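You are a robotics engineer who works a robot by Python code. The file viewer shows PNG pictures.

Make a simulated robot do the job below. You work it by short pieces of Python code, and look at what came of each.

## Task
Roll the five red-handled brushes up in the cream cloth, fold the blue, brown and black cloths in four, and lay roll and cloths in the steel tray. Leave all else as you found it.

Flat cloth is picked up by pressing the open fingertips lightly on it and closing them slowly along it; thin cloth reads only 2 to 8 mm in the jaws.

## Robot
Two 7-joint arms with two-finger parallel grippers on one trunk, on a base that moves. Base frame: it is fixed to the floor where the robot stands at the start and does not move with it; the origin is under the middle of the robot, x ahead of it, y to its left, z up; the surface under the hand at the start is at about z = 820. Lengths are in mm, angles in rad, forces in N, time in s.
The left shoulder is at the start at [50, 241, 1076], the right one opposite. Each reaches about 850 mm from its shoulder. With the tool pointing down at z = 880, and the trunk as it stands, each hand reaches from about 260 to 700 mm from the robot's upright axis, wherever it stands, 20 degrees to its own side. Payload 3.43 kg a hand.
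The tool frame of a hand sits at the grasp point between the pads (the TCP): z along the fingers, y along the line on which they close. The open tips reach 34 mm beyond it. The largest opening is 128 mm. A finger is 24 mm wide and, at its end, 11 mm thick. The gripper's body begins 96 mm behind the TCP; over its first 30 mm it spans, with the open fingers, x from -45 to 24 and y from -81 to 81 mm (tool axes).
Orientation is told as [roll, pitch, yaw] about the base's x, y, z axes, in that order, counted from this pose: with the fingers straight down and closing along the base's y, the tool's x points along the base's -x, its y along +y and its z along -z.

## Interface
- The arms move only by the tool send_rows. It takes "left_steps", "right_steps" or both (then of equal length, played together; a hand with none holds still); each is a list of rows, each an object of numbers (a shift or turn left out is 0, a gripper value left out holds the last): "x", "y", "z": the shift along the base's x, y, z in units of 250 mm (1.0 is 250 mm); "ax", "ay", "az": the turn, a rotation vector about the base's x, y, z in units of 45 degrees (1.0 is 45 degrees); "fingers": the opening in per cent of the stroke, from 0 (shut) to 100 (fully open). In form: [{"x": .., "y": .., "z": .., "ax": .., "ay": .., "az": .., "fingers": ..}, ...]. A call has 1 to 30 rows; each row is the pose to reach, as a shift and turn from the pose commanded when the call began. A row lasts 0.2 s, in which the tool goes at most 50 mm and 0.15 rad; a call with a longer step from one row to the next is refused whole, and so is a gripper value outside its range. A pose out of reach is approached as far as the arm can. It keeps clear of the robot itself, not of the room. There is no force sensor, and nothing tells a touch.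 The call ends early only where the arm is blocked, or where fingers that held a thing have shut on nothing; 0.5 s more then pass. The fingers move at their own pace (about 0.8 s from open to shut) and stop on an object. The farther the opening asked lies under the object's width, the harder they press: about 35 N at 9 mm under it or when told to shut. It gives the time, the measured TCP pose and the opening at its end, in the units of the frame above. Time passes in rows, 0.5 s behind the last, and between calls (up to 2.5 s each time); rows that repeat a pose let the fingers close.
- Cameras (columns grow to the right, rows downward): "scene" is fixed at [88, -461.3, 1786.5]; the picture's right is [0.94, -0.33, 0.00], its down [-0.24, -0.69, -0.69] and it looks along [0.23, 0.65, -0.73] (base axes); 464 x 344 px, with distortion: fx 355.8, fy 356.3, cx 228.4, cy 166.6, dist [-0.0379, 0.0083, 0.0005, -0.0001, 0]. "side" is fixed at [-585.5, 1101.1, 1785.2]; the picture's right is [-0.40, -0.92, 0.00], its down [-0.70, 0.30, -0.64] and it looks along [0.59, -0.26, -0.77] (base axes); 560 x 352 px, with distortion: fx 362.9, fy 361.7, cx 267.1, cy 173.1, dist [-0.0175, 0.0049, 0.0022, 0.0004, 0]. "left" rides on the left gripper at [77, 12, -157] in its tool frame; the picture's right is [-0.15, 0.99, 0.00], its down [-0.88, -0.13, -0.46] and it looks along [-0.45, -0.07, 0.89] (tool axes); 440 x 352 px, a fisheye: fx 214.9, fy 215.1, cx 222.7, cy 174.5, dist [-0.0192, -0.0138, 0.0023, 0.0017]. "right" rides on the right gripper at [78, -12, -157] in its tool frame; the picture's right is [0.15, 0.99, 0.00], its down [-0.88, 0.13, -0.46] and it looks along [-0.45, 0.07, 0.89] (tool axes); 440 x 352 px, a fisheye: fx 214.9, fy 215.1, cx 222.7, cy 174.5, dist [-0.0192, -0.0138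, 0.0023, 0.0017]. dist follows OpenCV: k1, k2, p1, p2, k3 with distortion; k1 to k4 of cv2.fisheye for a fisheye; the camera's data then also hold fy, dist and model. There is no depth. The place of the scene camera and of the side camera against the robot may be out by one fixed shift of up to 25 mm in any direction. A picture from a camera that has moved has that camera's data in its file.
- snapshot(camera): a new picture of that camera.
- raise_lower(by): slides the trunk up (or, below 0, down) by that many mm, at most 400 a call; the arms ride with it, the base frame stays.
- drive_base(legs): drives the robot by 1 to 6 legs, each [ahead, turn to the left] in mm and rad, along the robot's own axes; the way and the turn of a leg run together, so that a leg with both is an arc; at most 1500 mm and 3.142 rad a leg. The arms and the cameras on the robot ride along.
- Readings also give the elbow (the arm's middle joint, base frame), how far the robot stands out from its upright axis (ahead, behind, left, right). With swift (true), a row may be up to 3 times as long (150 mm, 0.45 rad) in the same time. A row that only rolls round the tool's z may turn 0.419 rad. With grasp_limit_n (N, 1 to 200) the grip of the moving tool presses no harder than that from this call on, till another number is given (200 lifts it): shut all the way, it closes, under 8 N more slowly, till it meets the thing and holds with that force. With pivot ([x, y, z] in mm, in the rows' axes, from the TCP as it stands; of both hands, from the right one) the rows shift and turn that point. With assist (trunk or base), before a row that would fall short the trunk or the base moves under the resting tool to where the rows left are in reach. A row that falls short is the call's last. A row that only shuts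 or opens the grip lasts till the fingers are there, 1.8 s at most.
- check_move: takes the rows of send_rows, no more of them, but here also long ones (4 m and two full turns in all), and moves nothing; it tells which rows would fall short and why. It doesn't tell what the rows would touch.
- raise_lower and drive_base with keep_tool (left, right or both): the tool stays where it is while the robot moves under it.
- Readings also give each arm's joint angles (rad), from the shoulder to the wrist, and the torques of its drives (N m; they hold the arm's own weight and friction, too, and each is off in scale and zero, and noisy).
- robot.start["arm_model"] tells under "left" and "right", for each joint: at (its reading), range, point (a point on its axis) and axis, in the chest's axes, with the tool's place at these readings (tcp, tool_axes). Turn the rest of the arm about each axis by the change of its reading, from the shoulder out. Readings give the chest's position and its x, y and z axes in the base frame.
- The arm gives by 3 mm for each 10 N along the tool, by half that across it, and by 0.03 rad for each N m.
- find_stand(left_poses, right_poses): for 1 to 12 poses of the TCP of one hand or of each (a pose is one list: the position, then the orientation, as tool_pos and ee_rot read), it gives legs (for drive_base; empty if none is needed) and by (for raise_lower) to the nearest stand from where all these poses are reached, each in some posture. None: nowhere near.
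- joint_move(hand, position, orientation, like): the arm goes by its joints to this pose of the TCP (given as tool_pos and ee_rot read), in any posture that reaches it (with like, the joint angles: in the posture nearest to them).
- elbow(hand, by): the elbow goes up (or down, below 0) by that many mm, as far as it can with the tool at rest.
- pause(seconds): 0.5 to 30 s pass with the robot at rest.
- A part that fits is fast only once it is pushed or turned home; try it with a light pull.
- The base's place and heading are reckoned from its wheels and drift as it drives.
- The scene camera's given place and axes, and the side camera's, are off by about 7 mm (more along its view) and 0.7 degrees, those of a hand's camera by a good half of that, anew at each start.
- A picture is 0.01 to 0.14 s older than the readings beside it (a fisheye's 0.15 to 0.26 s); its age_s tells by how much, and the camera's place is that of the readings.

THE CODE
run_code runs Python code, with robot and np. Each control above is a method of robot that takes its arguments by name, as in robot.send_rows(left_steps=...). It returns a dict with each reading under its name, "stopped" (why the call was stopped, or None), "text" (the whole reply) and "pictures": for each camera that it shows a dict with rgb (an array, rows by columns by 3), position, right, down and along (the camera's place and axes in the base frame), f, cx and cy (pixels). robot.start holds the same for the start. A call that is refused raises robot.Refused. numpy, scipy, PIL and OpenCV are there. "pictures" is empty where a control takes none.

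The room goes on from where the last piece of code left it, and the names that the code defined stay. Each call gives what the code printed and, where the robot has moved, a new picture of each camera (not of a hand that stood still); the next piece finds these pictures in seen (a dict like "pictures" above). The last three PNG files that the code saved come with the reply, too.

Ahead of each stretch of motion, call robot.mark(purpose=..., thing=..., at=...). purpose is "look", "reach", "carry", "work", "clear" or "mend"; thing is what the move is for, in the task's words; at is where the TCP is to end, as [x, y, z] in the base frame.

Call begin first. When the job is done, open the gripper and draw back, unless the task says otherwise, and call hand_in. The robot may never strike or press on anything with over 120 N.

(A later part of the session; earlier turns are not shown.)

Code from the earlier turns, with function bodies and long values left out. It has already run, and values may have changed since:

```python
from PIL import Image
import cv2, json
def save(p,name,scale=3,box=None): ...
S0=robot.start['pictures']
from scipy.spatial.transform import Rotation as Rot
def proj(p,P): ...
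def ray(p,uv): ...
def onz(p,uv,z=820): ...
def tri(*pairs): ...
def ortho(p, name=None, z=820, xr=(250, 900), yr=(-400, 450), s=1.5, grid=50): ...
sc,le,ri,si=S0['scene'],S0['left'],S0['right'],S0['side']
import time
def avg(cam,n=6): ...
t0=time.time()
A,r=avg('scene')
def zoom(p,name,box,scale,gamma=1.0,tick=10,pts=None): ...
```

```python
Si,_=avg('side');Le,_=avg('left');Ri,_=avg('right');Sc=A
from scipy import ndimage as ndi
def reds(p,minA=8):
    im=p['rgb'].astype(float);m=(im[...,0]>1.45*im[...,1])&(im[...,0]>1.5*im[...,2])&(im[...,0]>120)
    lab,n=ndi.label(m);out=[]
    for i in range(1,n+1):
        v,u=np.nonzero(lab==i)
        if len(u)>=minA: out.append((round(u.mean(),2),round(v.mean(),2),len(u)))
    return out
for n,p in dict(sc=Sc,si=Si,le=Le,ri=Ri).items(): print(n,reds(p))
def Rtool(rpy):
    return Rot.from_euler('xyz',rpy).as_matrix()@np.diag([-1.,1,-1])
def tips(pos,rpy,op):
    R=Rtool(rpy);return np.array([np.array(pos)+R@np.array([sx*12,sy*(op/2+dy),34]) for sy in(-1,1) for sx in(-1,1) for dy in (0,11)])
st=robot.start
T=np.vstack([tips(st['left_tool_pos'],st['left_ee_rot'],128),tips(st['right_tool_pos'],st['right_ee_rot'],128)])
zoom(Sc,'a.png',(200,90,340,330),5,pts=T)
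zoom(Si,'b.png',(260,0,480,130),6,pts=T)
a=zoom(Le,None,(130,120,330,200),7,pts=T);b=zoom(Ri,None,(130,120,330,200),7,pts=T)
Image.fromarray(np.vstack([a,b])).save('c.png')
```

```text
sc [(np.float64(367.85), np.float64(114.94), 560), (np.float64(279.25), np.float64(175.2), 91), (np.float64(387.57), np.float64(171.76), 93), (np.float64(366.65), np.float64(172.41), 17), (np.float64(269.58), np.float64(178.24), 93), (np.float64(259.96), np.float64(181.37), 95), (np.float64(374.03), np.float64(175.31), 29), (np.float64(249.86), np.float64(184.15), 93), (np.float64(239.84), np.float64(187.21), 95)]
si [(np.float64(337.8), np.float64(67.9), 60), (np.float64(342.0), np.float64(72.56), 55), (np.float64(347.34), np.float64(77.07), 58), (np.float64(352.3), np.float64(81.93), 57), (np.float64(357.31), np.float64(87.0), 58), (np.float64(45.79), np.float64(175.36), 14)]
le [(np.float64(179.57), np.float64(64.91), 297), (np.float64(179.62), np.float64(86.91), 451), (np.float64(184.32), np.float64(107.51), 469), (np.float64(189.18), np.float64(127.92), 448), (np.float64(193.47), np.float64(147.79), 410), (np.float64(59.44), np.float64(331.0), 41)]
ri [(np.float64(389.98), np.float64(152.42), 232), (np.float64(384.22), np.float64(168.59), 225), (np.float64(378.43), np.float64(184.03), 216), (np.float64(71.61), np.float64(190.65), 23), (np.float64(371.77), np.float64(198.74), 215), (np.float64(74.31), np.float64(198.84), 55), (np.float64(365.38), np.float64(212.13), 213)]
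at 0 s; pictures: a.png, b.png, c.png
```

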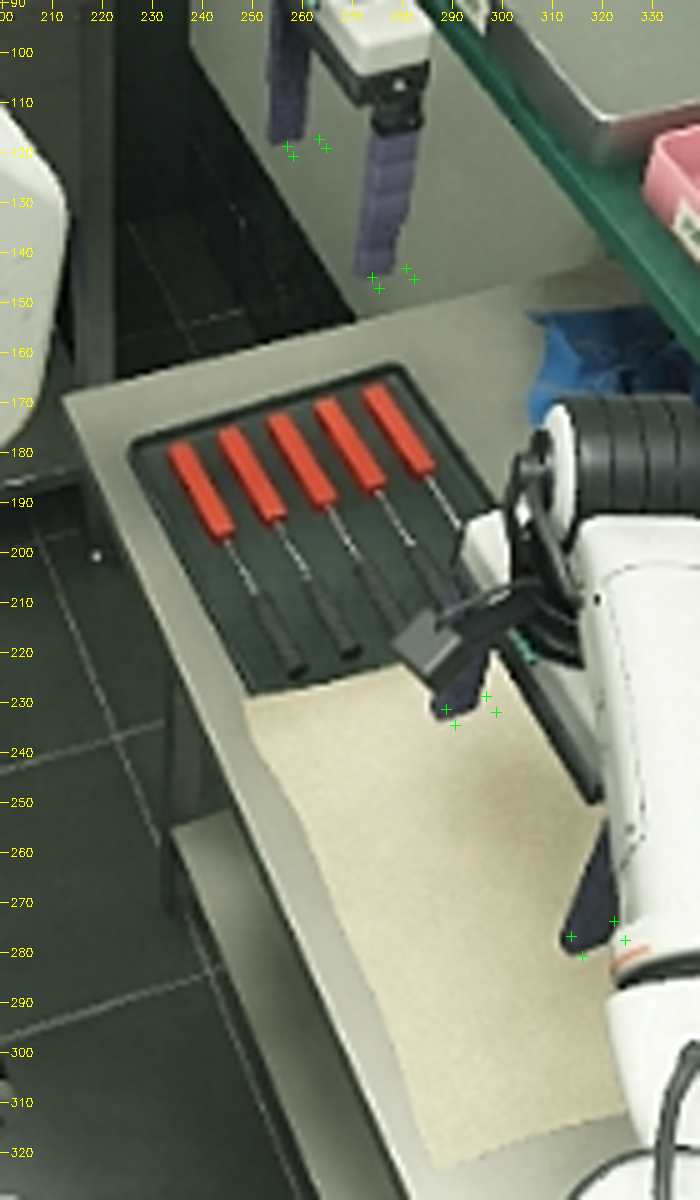

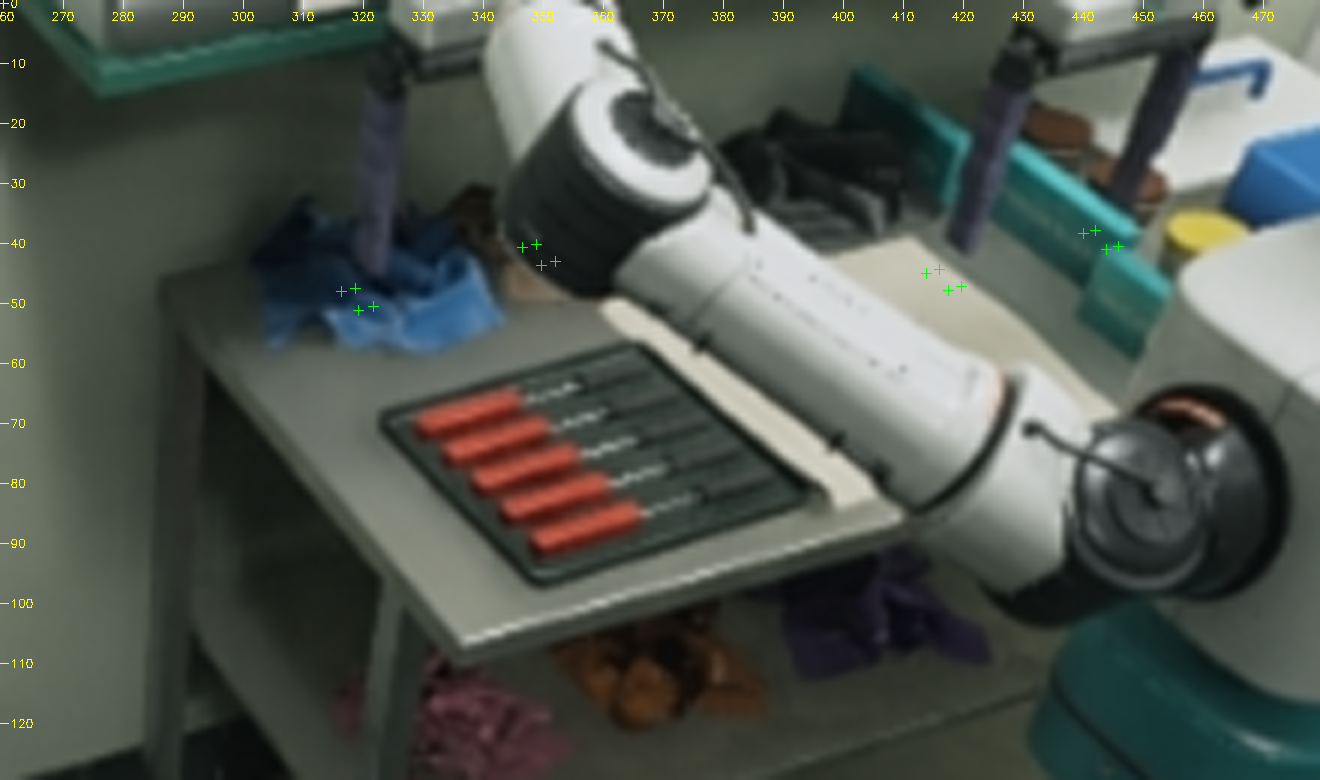

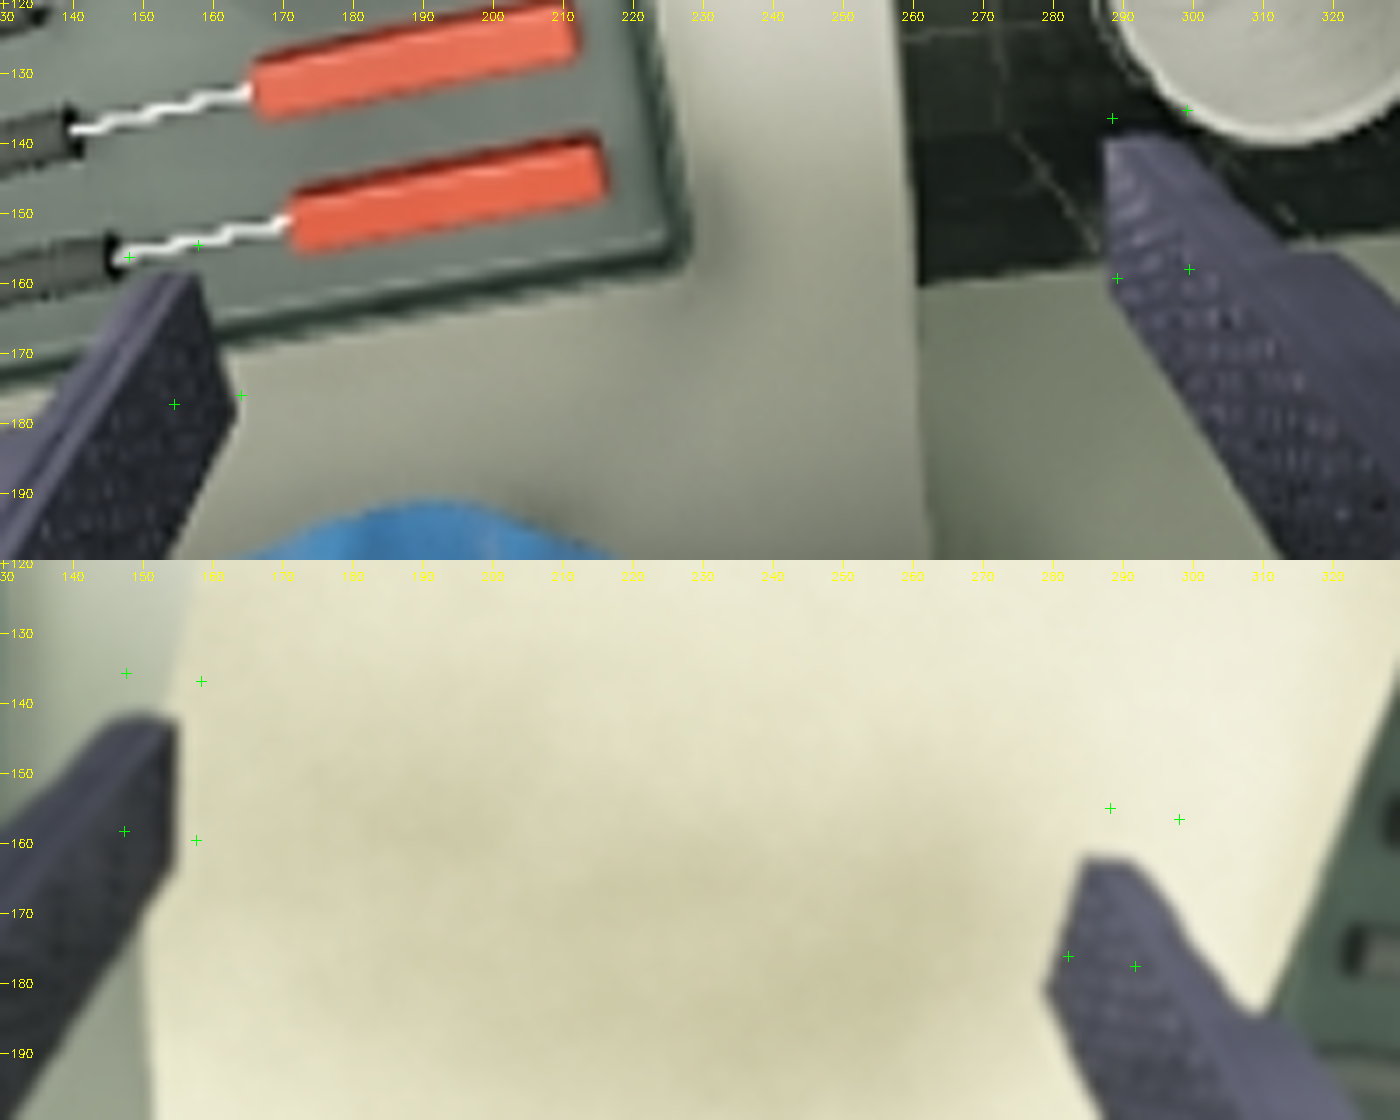

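```python
from scipy.optimize import least_squares
CAL={k:np.zeros(6) for k in ['scene','side','left','right']}
def corr(p,c):
    B=np.stack([p['right'],p['down'],p['along']],1)
    U,_,Vt=np.linalg.svd(B);B=U@Vt
    q=dict(p);q['position']=p['position']+B@c[:3]
    B2=B@Rot.from_rotvec(c[3:]).as_matrix()
    q['right'],q['down'],q['along']=B2.T
    return q
raw=dict(scene=Sc,side=Si,left=Le,right=Ri)
def tp(h,v,r=st): return np.array(r[h+'_tool_pos'])+Rtool(r[h+'_ee_rot'])@np.array(v,float)
known=[('left',tp('left',[0,-64,34]),(160.5,168.2),.6),('left',tp('left',[0,64,34]),(287.5,149.9),.6),
('right',tp('right',[0,-64,34]),(154.85,153),.6),('right',tp('right',[0,64,34]),(281.4,171.5),.6),
('scene',tp('left',[0,64,34]),(257,117.9),.6),('scene',tp('left',[0,-73,34]),(274.5,144.4),.6),
('scene',tp('right',[0,64,34]),(291.2,232.2),.7),('scene',tp('right',[0,-73,34]),(317.6,278.7),.7),
('side',tp('left',[0,69,34]),(321.3,44.3),.8),('side',tp('right',[0,69,34]),(419.8,40.3),.8)]
pts={'tc':dict(scene=(212.2,168.7),side=(336.3,106.8),left=(246.3,25.0),right=(422.4,139.1)),
'fr':dict(scene=(382.6,291),side=(412,39),left=(49,204.3),right=(151.7,219)),
'nr':dict(scene=(287,323),left=(18,110),right=(164.3,74.3)),
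'fl':dict(side=(359,51),right=(287,239.5)),
'h0':dict(scene=(239.84,187.21),side=(357.31,87.0),left=(175.4,66.3),right=(389.98,152.42)),
'h1':dict(scene=(249.86,184.15),side=(352.3,81.93),left=(179.62,86.91),right=(384.22,168.59)),
'h2':dict(scene=(259.96,181.37),side=(347.34,77.07),left=(184.32,107.51),right=(378.43,184.03)),
'h3':dict(scene=(269.58,178.24),side=(342,72.56),left=(189.18,127.92),right=(371.77,198.74)),
'h4':dict(scene=(279.25,175.2),side=(337.8,67.9),left=(193.47,147.79),right=(365.38,212.13))}
names=list(pts);cams=list(CAL)
X0=np.array([tri(*[(raw[c],uv) for c,uv in pts[n].items()])[0] for n in names])
def res(v):
    C={c:corr(raw[c],v[6*i:6*i+6]) for i,c in enumerate(cams)};X=v[24:].reshape(-1,3);o=[]
    for c,P,uv,s in known:o+=list((proj(C[c],P)[0]-uv)/s)
    for n,P in zip(names,X):
        for c,uv in pts[n].items():o+=list((proj(C[c],P)[0]-uv)/.5)
    o+=[(X[0,2]-820)/2,(X[1,2]-X[0,2]-1)/1,(X[2,2]-X[0,2]-1)/1,(X[3,2]-X[0,2]-1)/2]+list((X[5:,2]-X[4,2])/.5)
    for i,c in enumerate(cams):
        f=c in('scene','side')
        o+=list(v[6*i:6*i+3]/(14 if f else 3))+list(v[6*i+3:6*i+6]/(.009 if f else .006))
    return np.array(o)
sol=least_squares(res,np.r_[np.zeros(24),X0.ravel()],x_scale='jac')
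for i,c in enumerate(cams):CAL[c]=sol.x[6*i:6*i+6];print(c,CAL[c].round(4))
print(dict(zip(names,sol.x[24:].reshape(-1,3).round(1).tolist())));print(sol.fun.round(1))
def cam(name,n=4):
    p,_=avg(name,n);return corr(p,CAL[name])
sc,si,le,ri=[corr(raw[c],CAL[c]) for c in cams]
# shelf
zoom(Le,'a.png',(0,230,440,352),3.5)
zoom(Sc,'b.png',(260,20,464,200),6)
zoom(Ri,'c.png',(0,280,440,352),3.5)
```

```text
scene [ 2.35270e+00  3.23020e+00  1.84604e+01 -1.20000e-03  1.15000e-02
  4.60000e-03]
side [-5.9890e-01  9.4928e+00  5.7480e-01 -8.7000e-03 -5.2000e-03 -7.0000e-04]
left [ 0.2105 -1.5059 -1.5852  0.0021  0.0028  0.0029]
right [ 1.6044 -3.9547 -2.4459  0.005   0.0098 -0.0078]
{'tc': [348.6, 399.4, 818.4], 'fr': [648.5, -206.4, 819.2], 'nr': [358.0, -191.8, 819.4], 'fl': [660.1, 97.8, 820.5], 'h0': [406.9, 269.0, 833.6], 'h1': [444.7, 269.8, 833.7], 'h2': [482.4, 271.1, 833.7], 'h3': [520.6, 272.6, 833.6], 'h4': [558.5, 273.1, 833.7]}
[ 0.1 -0.9  0.2  0.2  0.3  0.3 -0.8 -0.4 -0.  -0.1 -0.  -0.8  0.   0.6
 -0.7 -0.4  0.2 -1.2  0.1 -0.1 -0.4 -0.3  0.6 -1.   0.3 -0.8 -1.   0.7
 -0.3 -0.4  0.2 -0.2  0.4 -0.7 -0.6  0.6 -0.1  0.2 -0.1  0.2  0.2  0.
 -0.8 -0.6 -0.3 -0.6  0.4  0.5 -0.5  0.5 -0.4 -0.2  0.6  0.4  0.5  0.5
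 -0.4  0.7 -0.2  0.2  0.7 -0.  -0.  -0.1 -0.2  0.8 -0.2  0.5  0.3 -0.4
  0.3 -0.   0.7  0.4  0.   0.8  0.9 -0.6  0.3  0.3  0.1  0.5  0.1  0.3
  0.4 -0.2 -0.8 -0.2  0.   0.5  0.   0.1 -0.1  0.1  0.2  0.2  1.3 -0.1
  1.3  0.5 -0.   0.7  0.  -1.  -0.6 -0.1  0.1 -0.5 -0.5  0.3  0.5  0.5
  0.5 -1.3 -0.8  0.8  1.6 -1.3]
at 0 s; pictures: a.png, b.png, c.png
```

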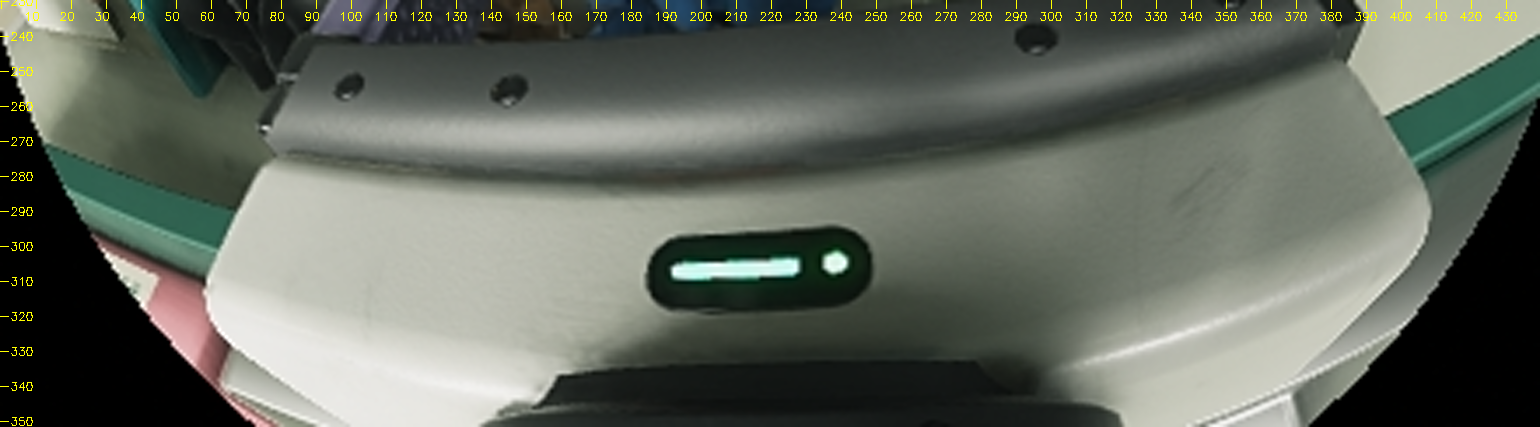

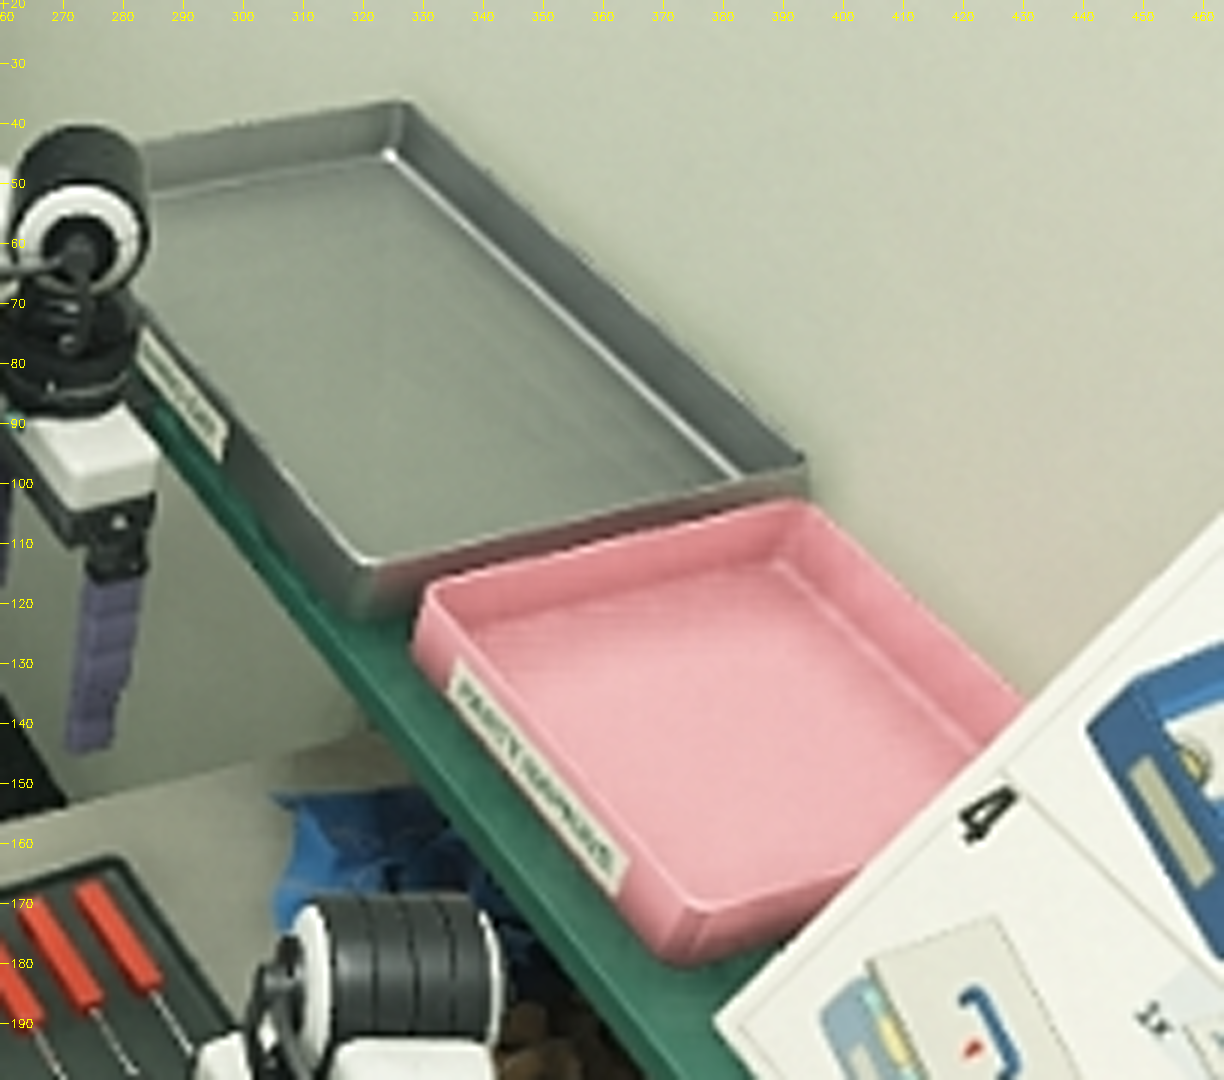

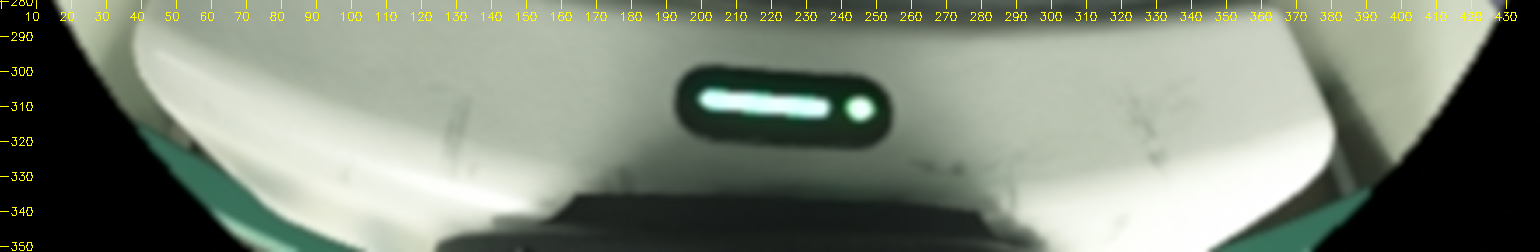

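```python
def linexz(obs):
    A=[];b=[]
    for p,uv in obs:
        d=ray(p,uv);n=np.array([d[2],-d[0]]);n/=np.linalg.norm(n);A.append(n);b.append(n@p['position'][[0,2]])
    s=np.linalg.lstsq(np.array(A),np.array(b),rcond=None)[0];return s.round(1),(np.array(A)@s-b).round(1)
print('shelf lower front edge',linexz([(sc,(320,139)),(sc,(365.5,198.5)),(le,(14,271)),(le,(66,290)),(le,(396,263)),(le,(438,240)),(ri,(40,316)),(ri,(390,333.5)),(si,(276,15.5)),(si,(324,7))]))
print('shelf upper front edge',linexz([(sc,(325,139)),(sc,(371,198.5)),(le,(20,283)),(le,(62,301)),(le,(404,275)),(le,(435,255)),(si,(276,12)),(si,(324,3.5))]))
for z in (1130,1140,1150):
    print(z,'tray floor corner',onz(sc,(324.3,45.3),z).round(),'outer near right bottom',onz(sc,(319,123),z).round(),'rim',[onz(sc,u,z+40).round() for u in [(320,113.5),(394,96),(327,36)]], 'side: corner',onz(si,(276,12),z).round(),onz(si,(277,7.5),z).round())
print('table back-left', onz(si,(286.5,46),819).round(), onz(sc,(322,141.3),819).round())
print('wall at floor',onz(le,(261,160),100).round())
ortho(le,'a.png',z=840,xr=(350,620),yr=(60,350),s=4,grid=10)
zoom(Le,'b.png',(85,35,235,180),8)
```

```text
shelf lower front edge (array([ 575.4, 1124.7]), array([ 0.1, -3.5, -0.4,  1.2,  2.5,  2.3, -3.7, -1. ,  3.9, -1.9]))
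shelf upper front edge (array([ 572.9, 1141.4]), array([ 2.2, -1.8, -1.7,  0. ,  1.9,  0.5,  2.1, -3.2]))
1130 tray floor corner [ 851.  570. 1130.] outer near right bottom [ 603.  184. 1130.] rim [array([ 594.,  179., 1170.]), array([ 841.,  178., 1170.]), array([ 849.,  563., 1170.])] side: corner [ 598.  562. 1130.] [ 629.  544. 1130.]
1140 tray floor corner [ 839.  554. 1140.] outer near right bottom [ 595.  174. 1140.] rim [array([ 586.,  168., 1180.]), array([ 828.,  167., 1180.]), array([ 836.,  546., 1180.])] side: corner [ 580.  570. 1140.] [ 610.  552. 1140.]
1150 tray floor corner [ 827.  538. 1150.] outer near right bottom [ 587.  164. 1150.] rim [array([ 578.,  158., 1190.]), array([ 816.,  157., 1190.]), array([ 824.,  529., 1190.])] side: corner [ 562.  578. 1150.] [ 591.  561. 1150.]
table back-left [835. 395. 819.] [804. 390. 819.]
wall at floor [932. 492. 100.]
at 0 s; pictures: a.png, b.png
```

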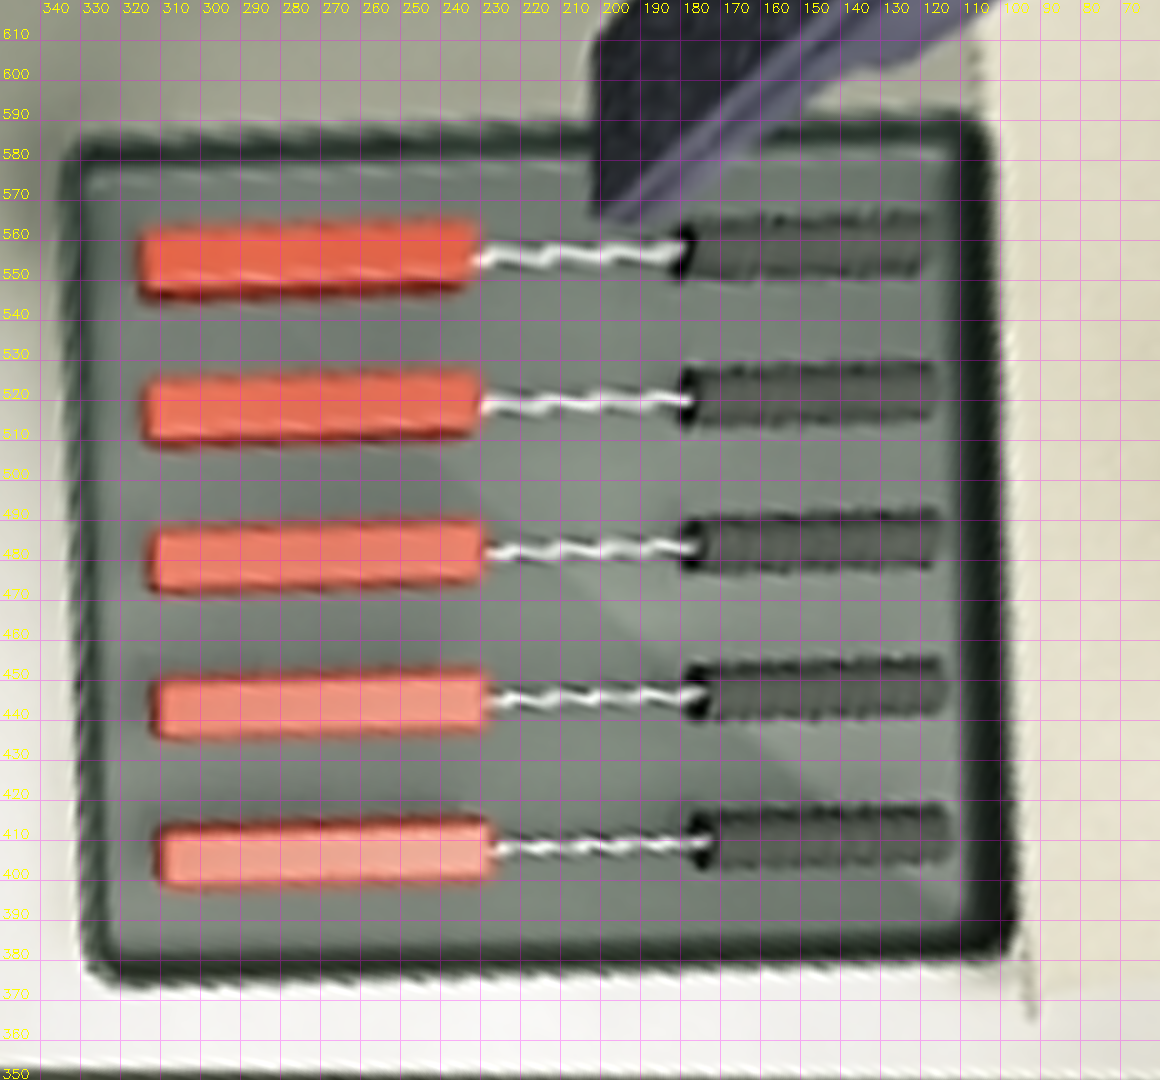

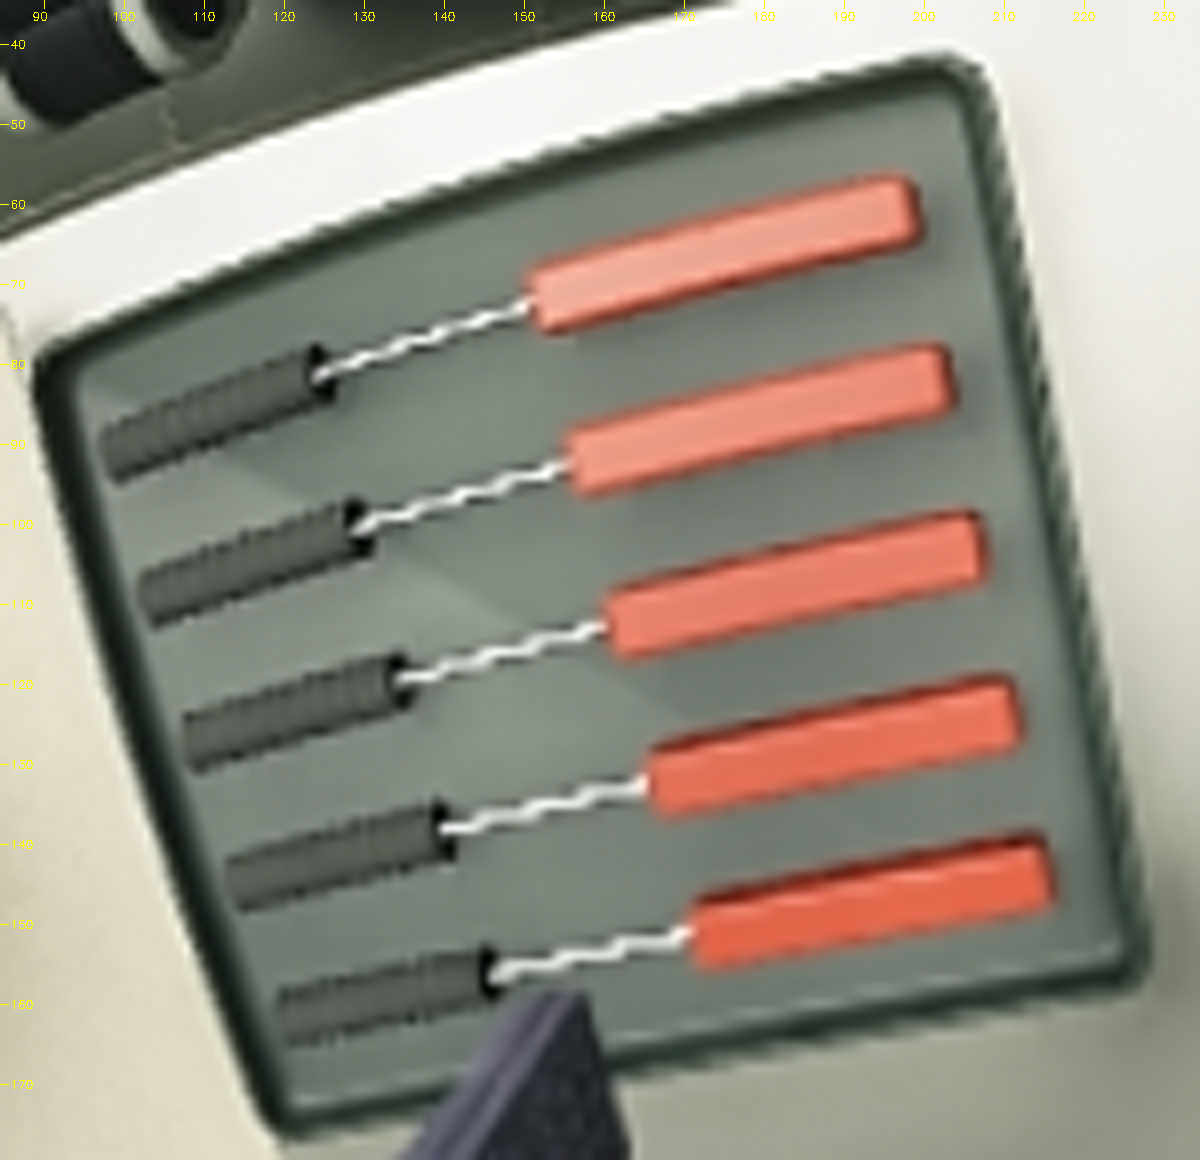

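```python
from scipy.spatial.transform import Slerp
from scipy.interpolate import PchipInterpolator
D0=np.diag([-1.,1,-1]);rad=np.radians
def ori(yaw=0,tx=0,ty=0):
    # yaw first, then lean about base x (tx<0: wrist to +y), then about base y (ty<0: wrist toward robot)
    return Rot.from_euler('y',rad(ty))*Rot.from_euler('x',rad(tx))*Rot.from_euler('z',rad(yaw))
def axis(R): return R.as_matrix()@np.array([0,0,-1.])
CMD={h:dict(p=np.array(st[h+'_tool_pos'],float),R=Rot.from_euler('xyz',[0,0,0]),o=128.) for h in('left','right')}
LAST=dict(st)
def tipof(h): return CMD[h]['p']+34*axis(CMD[h]['R'])
def W(tip=None,R=None,o=None,n=None): return dict(tip=tip,R=R,o=o,n=n)
def plan(paths,v=38,w=0.135,ease=True):
    """paths: {hand:[W...]} same length. Waypoints give the point between the fingertips."""
    hs=list(paths);K=len(paths[hs[0]]);ks={}
    for h in hs:
        P=[tipof(h)];R=[CMD[h]['R']];O=[CMD[h]['o']]
        for q in paths[h]:
            P.append(P[-1] if q['tip'] is None else np.array(q['tip'],float));R.append(R[-1] if q['R'] is None else q['R']);O.append(O[-1] if q['o'] is None else q['o'])
        ks[h]=(np.array(P),R,np.array(O,float))
    N=[]
    for k in range(K):
        n=1;fix=None
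        for h in hs:
            P,R,O=ks[h];n=max(n,np.linalg.norm(P[k+1]-P[k])/v*(1.25 if ease else 1),(R[k+1]*R[k].inv()).magnitude()/w)
            if paths[h][k]['n']: fix=paths[h][k]['n']
        N.append(int(max(np.ceil(n),fix or 0)))
    while True:
        T=np.r_[0,np.cumsum(N)];t=np.arange(1,T[-1]+1);out={};bad=None
        for h in hs:
            P,R,O=ks[h]
            if ease:
                from scipy.interpolate import CubicHermiteSpline
                d=PchipInterpolator(T,P).derivative()(T);d[0]=0.5*(P[1]-P[0])/N[0];d[-1]=0.3*(P[-1]-P[-2])/N[-1]
                p=CubicHermiteSpline(T,P,d)(t)
            else: p=np.stack([np.interp(t,T,P[:,i]) for i in range(3)],1)
            r=Slerp(T,Rot.concatenate(R))(t);o=np.interp(t,T,O)
            tcp=p-34*np.array([axis(x) for x in r]);out[h]=(tcp,r,o)
            stp=np.linalg.norm(np.diff(np.vstack([CMD[h]['p'],tcp]),axis=0),axis=1)
            if stp.max()>49.5: bad=np.searchsorted(T,stp.argmax()+1)-1
        if bad is None: return out
        N[bad]+=1
def rows(h,tr,i0,i1,base=None):
    b=base or CMD[h];o=[]
    for i in range(i0,i1):
        d=(tr[0][i]-b['p'])/250;a=(tr[1][i]*b['R'].inv()).as_rotvec()/(np.pi/4)
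        o.append(dict(x=float(d[0]),y=float(d[1]),z=float(d[2]),ax=float(a[0]),ay=float(a[1]),az=float(a[2]),fingers=float(np.clip(tr[2][i]/1.28,0,100))))
    return o
def show(r=None):
    r=r or LAST
    for h in('left','right'):
        R=Rot.from_euler('xyz',r[h+'_ee_rot']);p=np.array(r[h+'_tool_pos'])
        print(h,'tip',(p+34*axis(R)).round(1),'err',(p-CMD[h]['p']).round(1),np.degrees((R*CMD[h]['R'].inv()).as_rotvec()).round(1),'open',r[h+'_opening'],'elb',r[h+'_elbow'],'q',np.round(r[h+'_joint angles'],2),'tau',np.round(r[h+'_joint torques'],1))
    print('t',r['t'],'chest',r['chest position'],'stopped',r['stopped'])
def sync(h,r=None):
    r=r or LAST;CMD[h]['p']=np.array(r[h+'_tool_pos'],float);CMD[h]['R']=Rot.from_euler('xyz',r[h+'_ee_rot'])
def check(paths,**kw):
    tr=plan(paths,**kw);n=len(next(iter(tr.values()))[0]);idx=np.unique(np.linspace(0,n-1,min(n,30)).round().astype(int))
    r=robot.check_move(**{h+'_steps':[rows(h,tr[h],i,i+1)[0] for i in idx] for h in tr});print(n,'rows:',r['text']);return r
def run(tr,quiet=False,**extra):
    global LAST
    n=len(next(iter(tr.values()))[0]);i=0
    while i<n:
        j=min(n,i+30)
        r=robot.send_rows(**{h+'_steps':rows(h,tr[h],i,j) for h in tr},**extra);LAST=r
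        for h in tr: CMD[h]=dict(p=tr[h][0][j-1].copy(),R=tr[h][1][j-1],o=float(tr[h][2][j-1]))
        if r['stopped']:
            print('STOPPED',r['text']);show();raise RuntimeError('stopped')
        i=j
    if not quiet: show()
    return r
def go(paths,v=38,w=0.135,ease=True,quiet=False,**extra): return run(plan(paths,v,w,ease),quiet,**extra)
def mark(purpose,thing,tip,R=None):
    at=np.array(tip,float)-34*(axis(R) if R is not None else np.array([0,0,-1.]))
    robot.mark(purpose=purpose,thing=thing,at=[float(x) for x in at])
# kinematics
AM=st['arm_model']
def fk(h,q,chest=(0,0,1075.5)):
    m=AM[h];T=np.eye(4);pts=[]
    for i in range(7):
        a=np.array(m['axis'][i]);a/=np.linalg.norm(a);p=np.array(m['point'][i]);pts.append(T[:3,:3]@p+T[:3,3])
        R=Rot.from_rotvec(a*(q[i]-m['at'][i])).as_matrix();M=np.eye(4);M[:3,:3]=R;M[:3,3]=p-R@p;T=T@M
    c=np.array(chest);return T[:3,:3]@np.array(m['tcp'])+T[:3,3]+c,T[:3,:3]@np.array(m['tool_axes']).T,np.array(pts)+c
r=check({'left':[W([445,247,900],ori(91.4),102),W([445,247,826]),W([445,247,880]),W([495,-10,880]),W([495,-10,825])],'right':[W([430,-250,980]),W(),W(),W(),W()]})
print(r.keys())
```

```text
28 rows: every row is in reach
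dict_keys(['stopped', 'text', 'every row is in reach', 'pictures'])
at 0 s; pictures: scene, side
```

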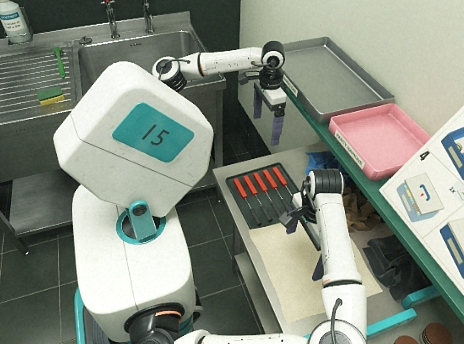

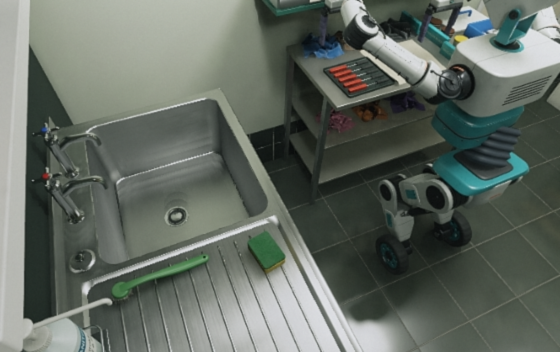

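```python
RA=ori(91.4,0,-2)
paths={'left':[W([470,315,985],ori(10),122),W([480,265,910],ori(70,0,-1),108),W([503,248,868],RA,102)],
       'right':[W([415,-140,960],ori(-15),110),W([385,-205,920],ori(-70),60),W([380,-225,900],ori(-92),36)]}
check(paths)
mark('reach','red-handled brushes',[503,248,868],RA)
go(paths)
le=cam('left');ri=cam('right');sc=cam('scene')
ortho(le,'a.png',z=839,xr=(350,620),yr=(90,350),s=4,grid=10)
zoom(le,'b.png',(80,20,380,240),4)
```

```text
13 rows: every row is in reach
left tip [503.4 248.  867.9] err [ 0.2  0.  -0.1] [ 0.1 -0.3  0.2] open 101.0 elb [264.0, 436.0, 1190.0] q [ 2.1   0.73 -2.14  1.64 -1.22  1.34 -0.78] tau [14.9 -2.   5.9 -2.3 -0.  -0.   0. ]
right tip [ 379.7 -225.3  899.9] err [-0.2 -0.2 -0.1] [-0.2  0.1 -0.3] open 36.1 elb [224.0, -482.0, 1167.0] q [ 2.08  0.95 -1.84  2.08 -1.25  1.56 -0.44] tau [11.1 -2.6  6.  -2.1  0.1  0.1 -0. ]
t 3.5 chest [0.1, 0.0, 1076.3] stopped None
at 3 s; pictures: scene, right, left, side, a.png, b.png
```

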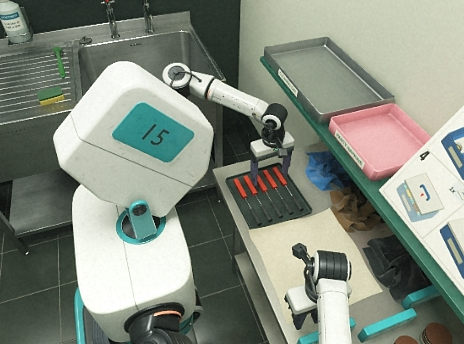

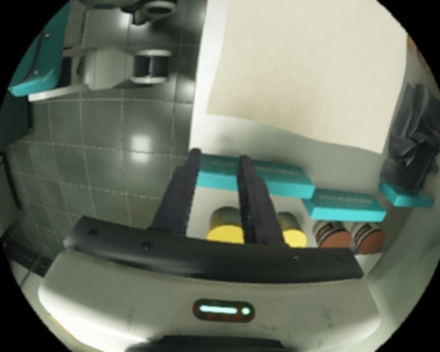

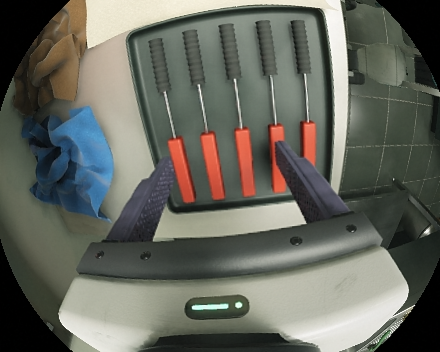

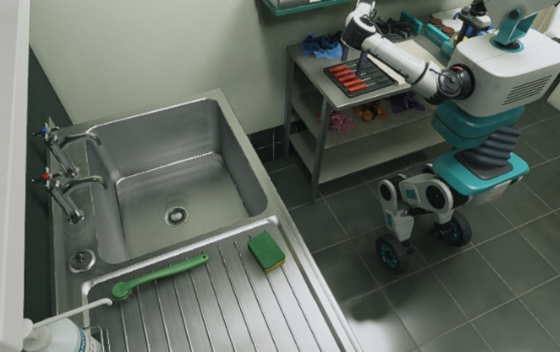

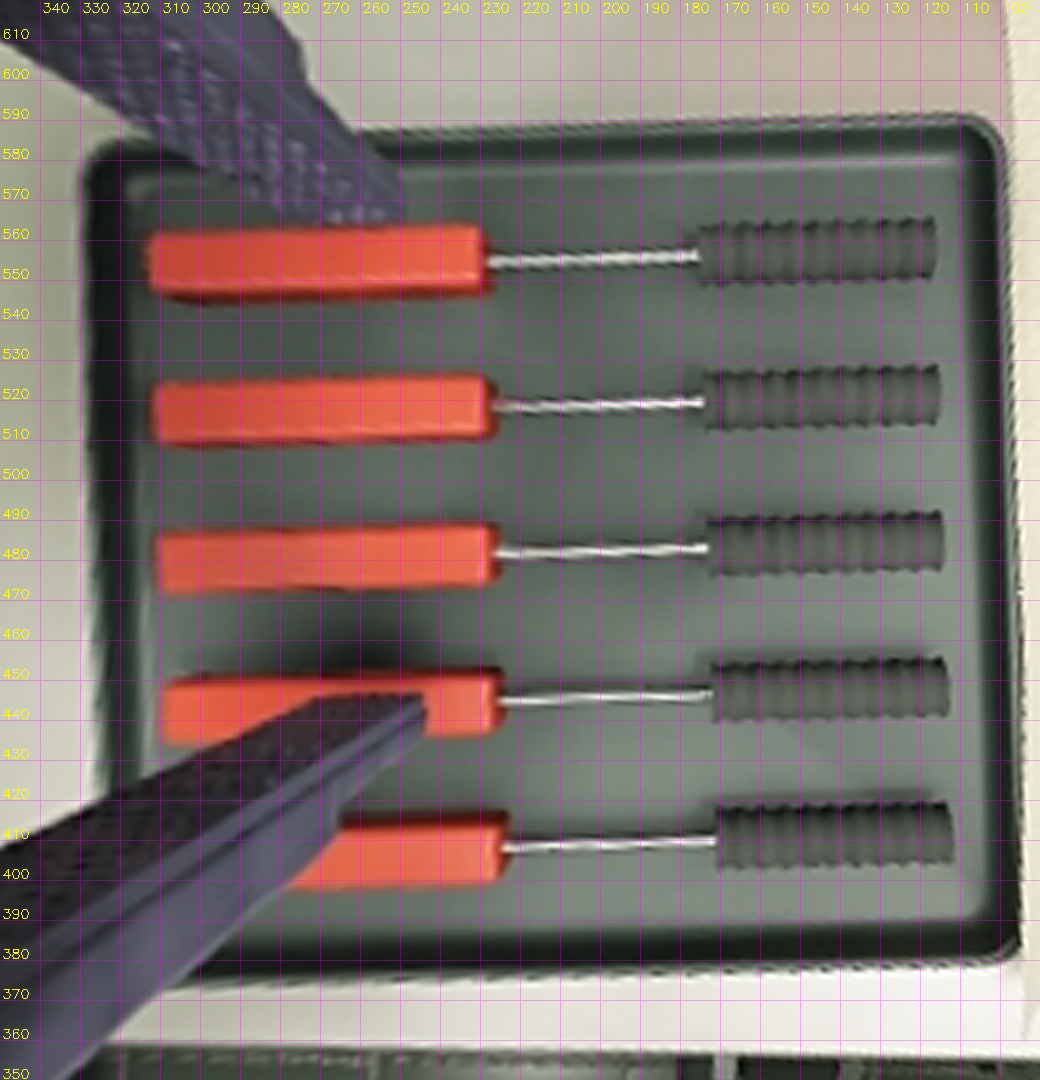

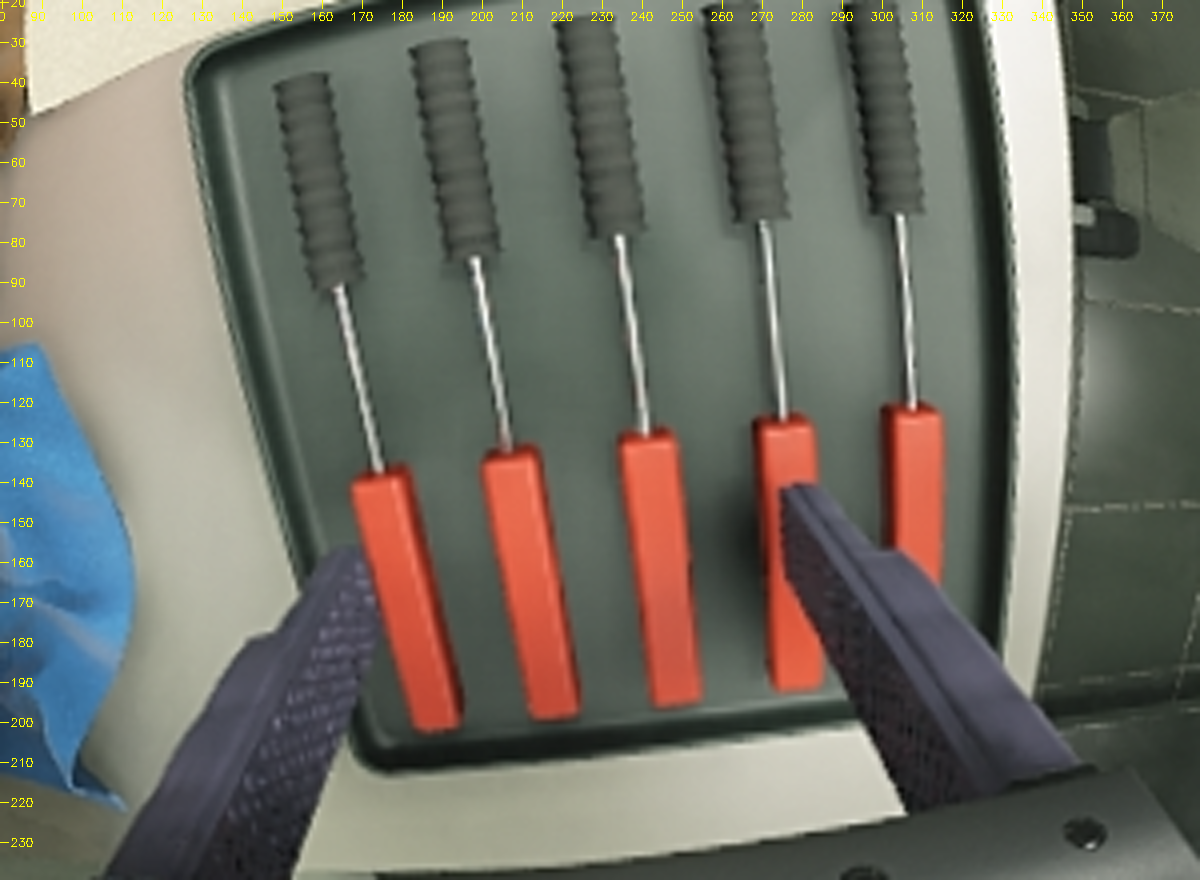

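```python
le0=corr(Le,CAL['left'])
# wire meets handle; far top corner of handles
for a,b in [((150.5,72.3),(307.8,121.3)),((155.3,92.3),(275,124.4)),((160.3,112.6),(240.5,128.2)),((165.5,132.3),(206.3,132.6)),((170.6,151.2),(174,138))]:
    print(tri((le0,a),(le,b)))
print('handle butt top',tri((le0,(206.8,102.5)),(le,(248.8,196.3))),tri((le0,(215,143.5)),(le,(188.5,202))))
P1=dict(le=le,ri=ri,sc=sc)
ortho(le,'a.png',z=825,xr=(600,900),yr=(-100,420),s=2.8,grid=50)
zoom(sc,'b.png',(290,130,440,320),6,gamma=0.55)
zoom(ri,'c.png',(190,0,440,220),5,gamma=0.7)
```

```text
(array([407. , 224.6, 835.9]), [0.1, 0.1])
(array([444.5, 226.1, 835.4]), [0.1, 0.1])
(array([482.2, 227.2, 835.3]), [0.0, 0.0])
(array([519.7, 228.3, 834.7]), [0.2, 0.2])
(array([556.7, 229.5, 835.5]), [0.4, 0.4])
handle butt top (array([479.4, 311.7, 838.8]), [0.1, 0.1]) (array([555.2, 313.7, 837.7]), [0.4, 0.4])
at 3 s; pictures: a.png, b.png, c.png
```

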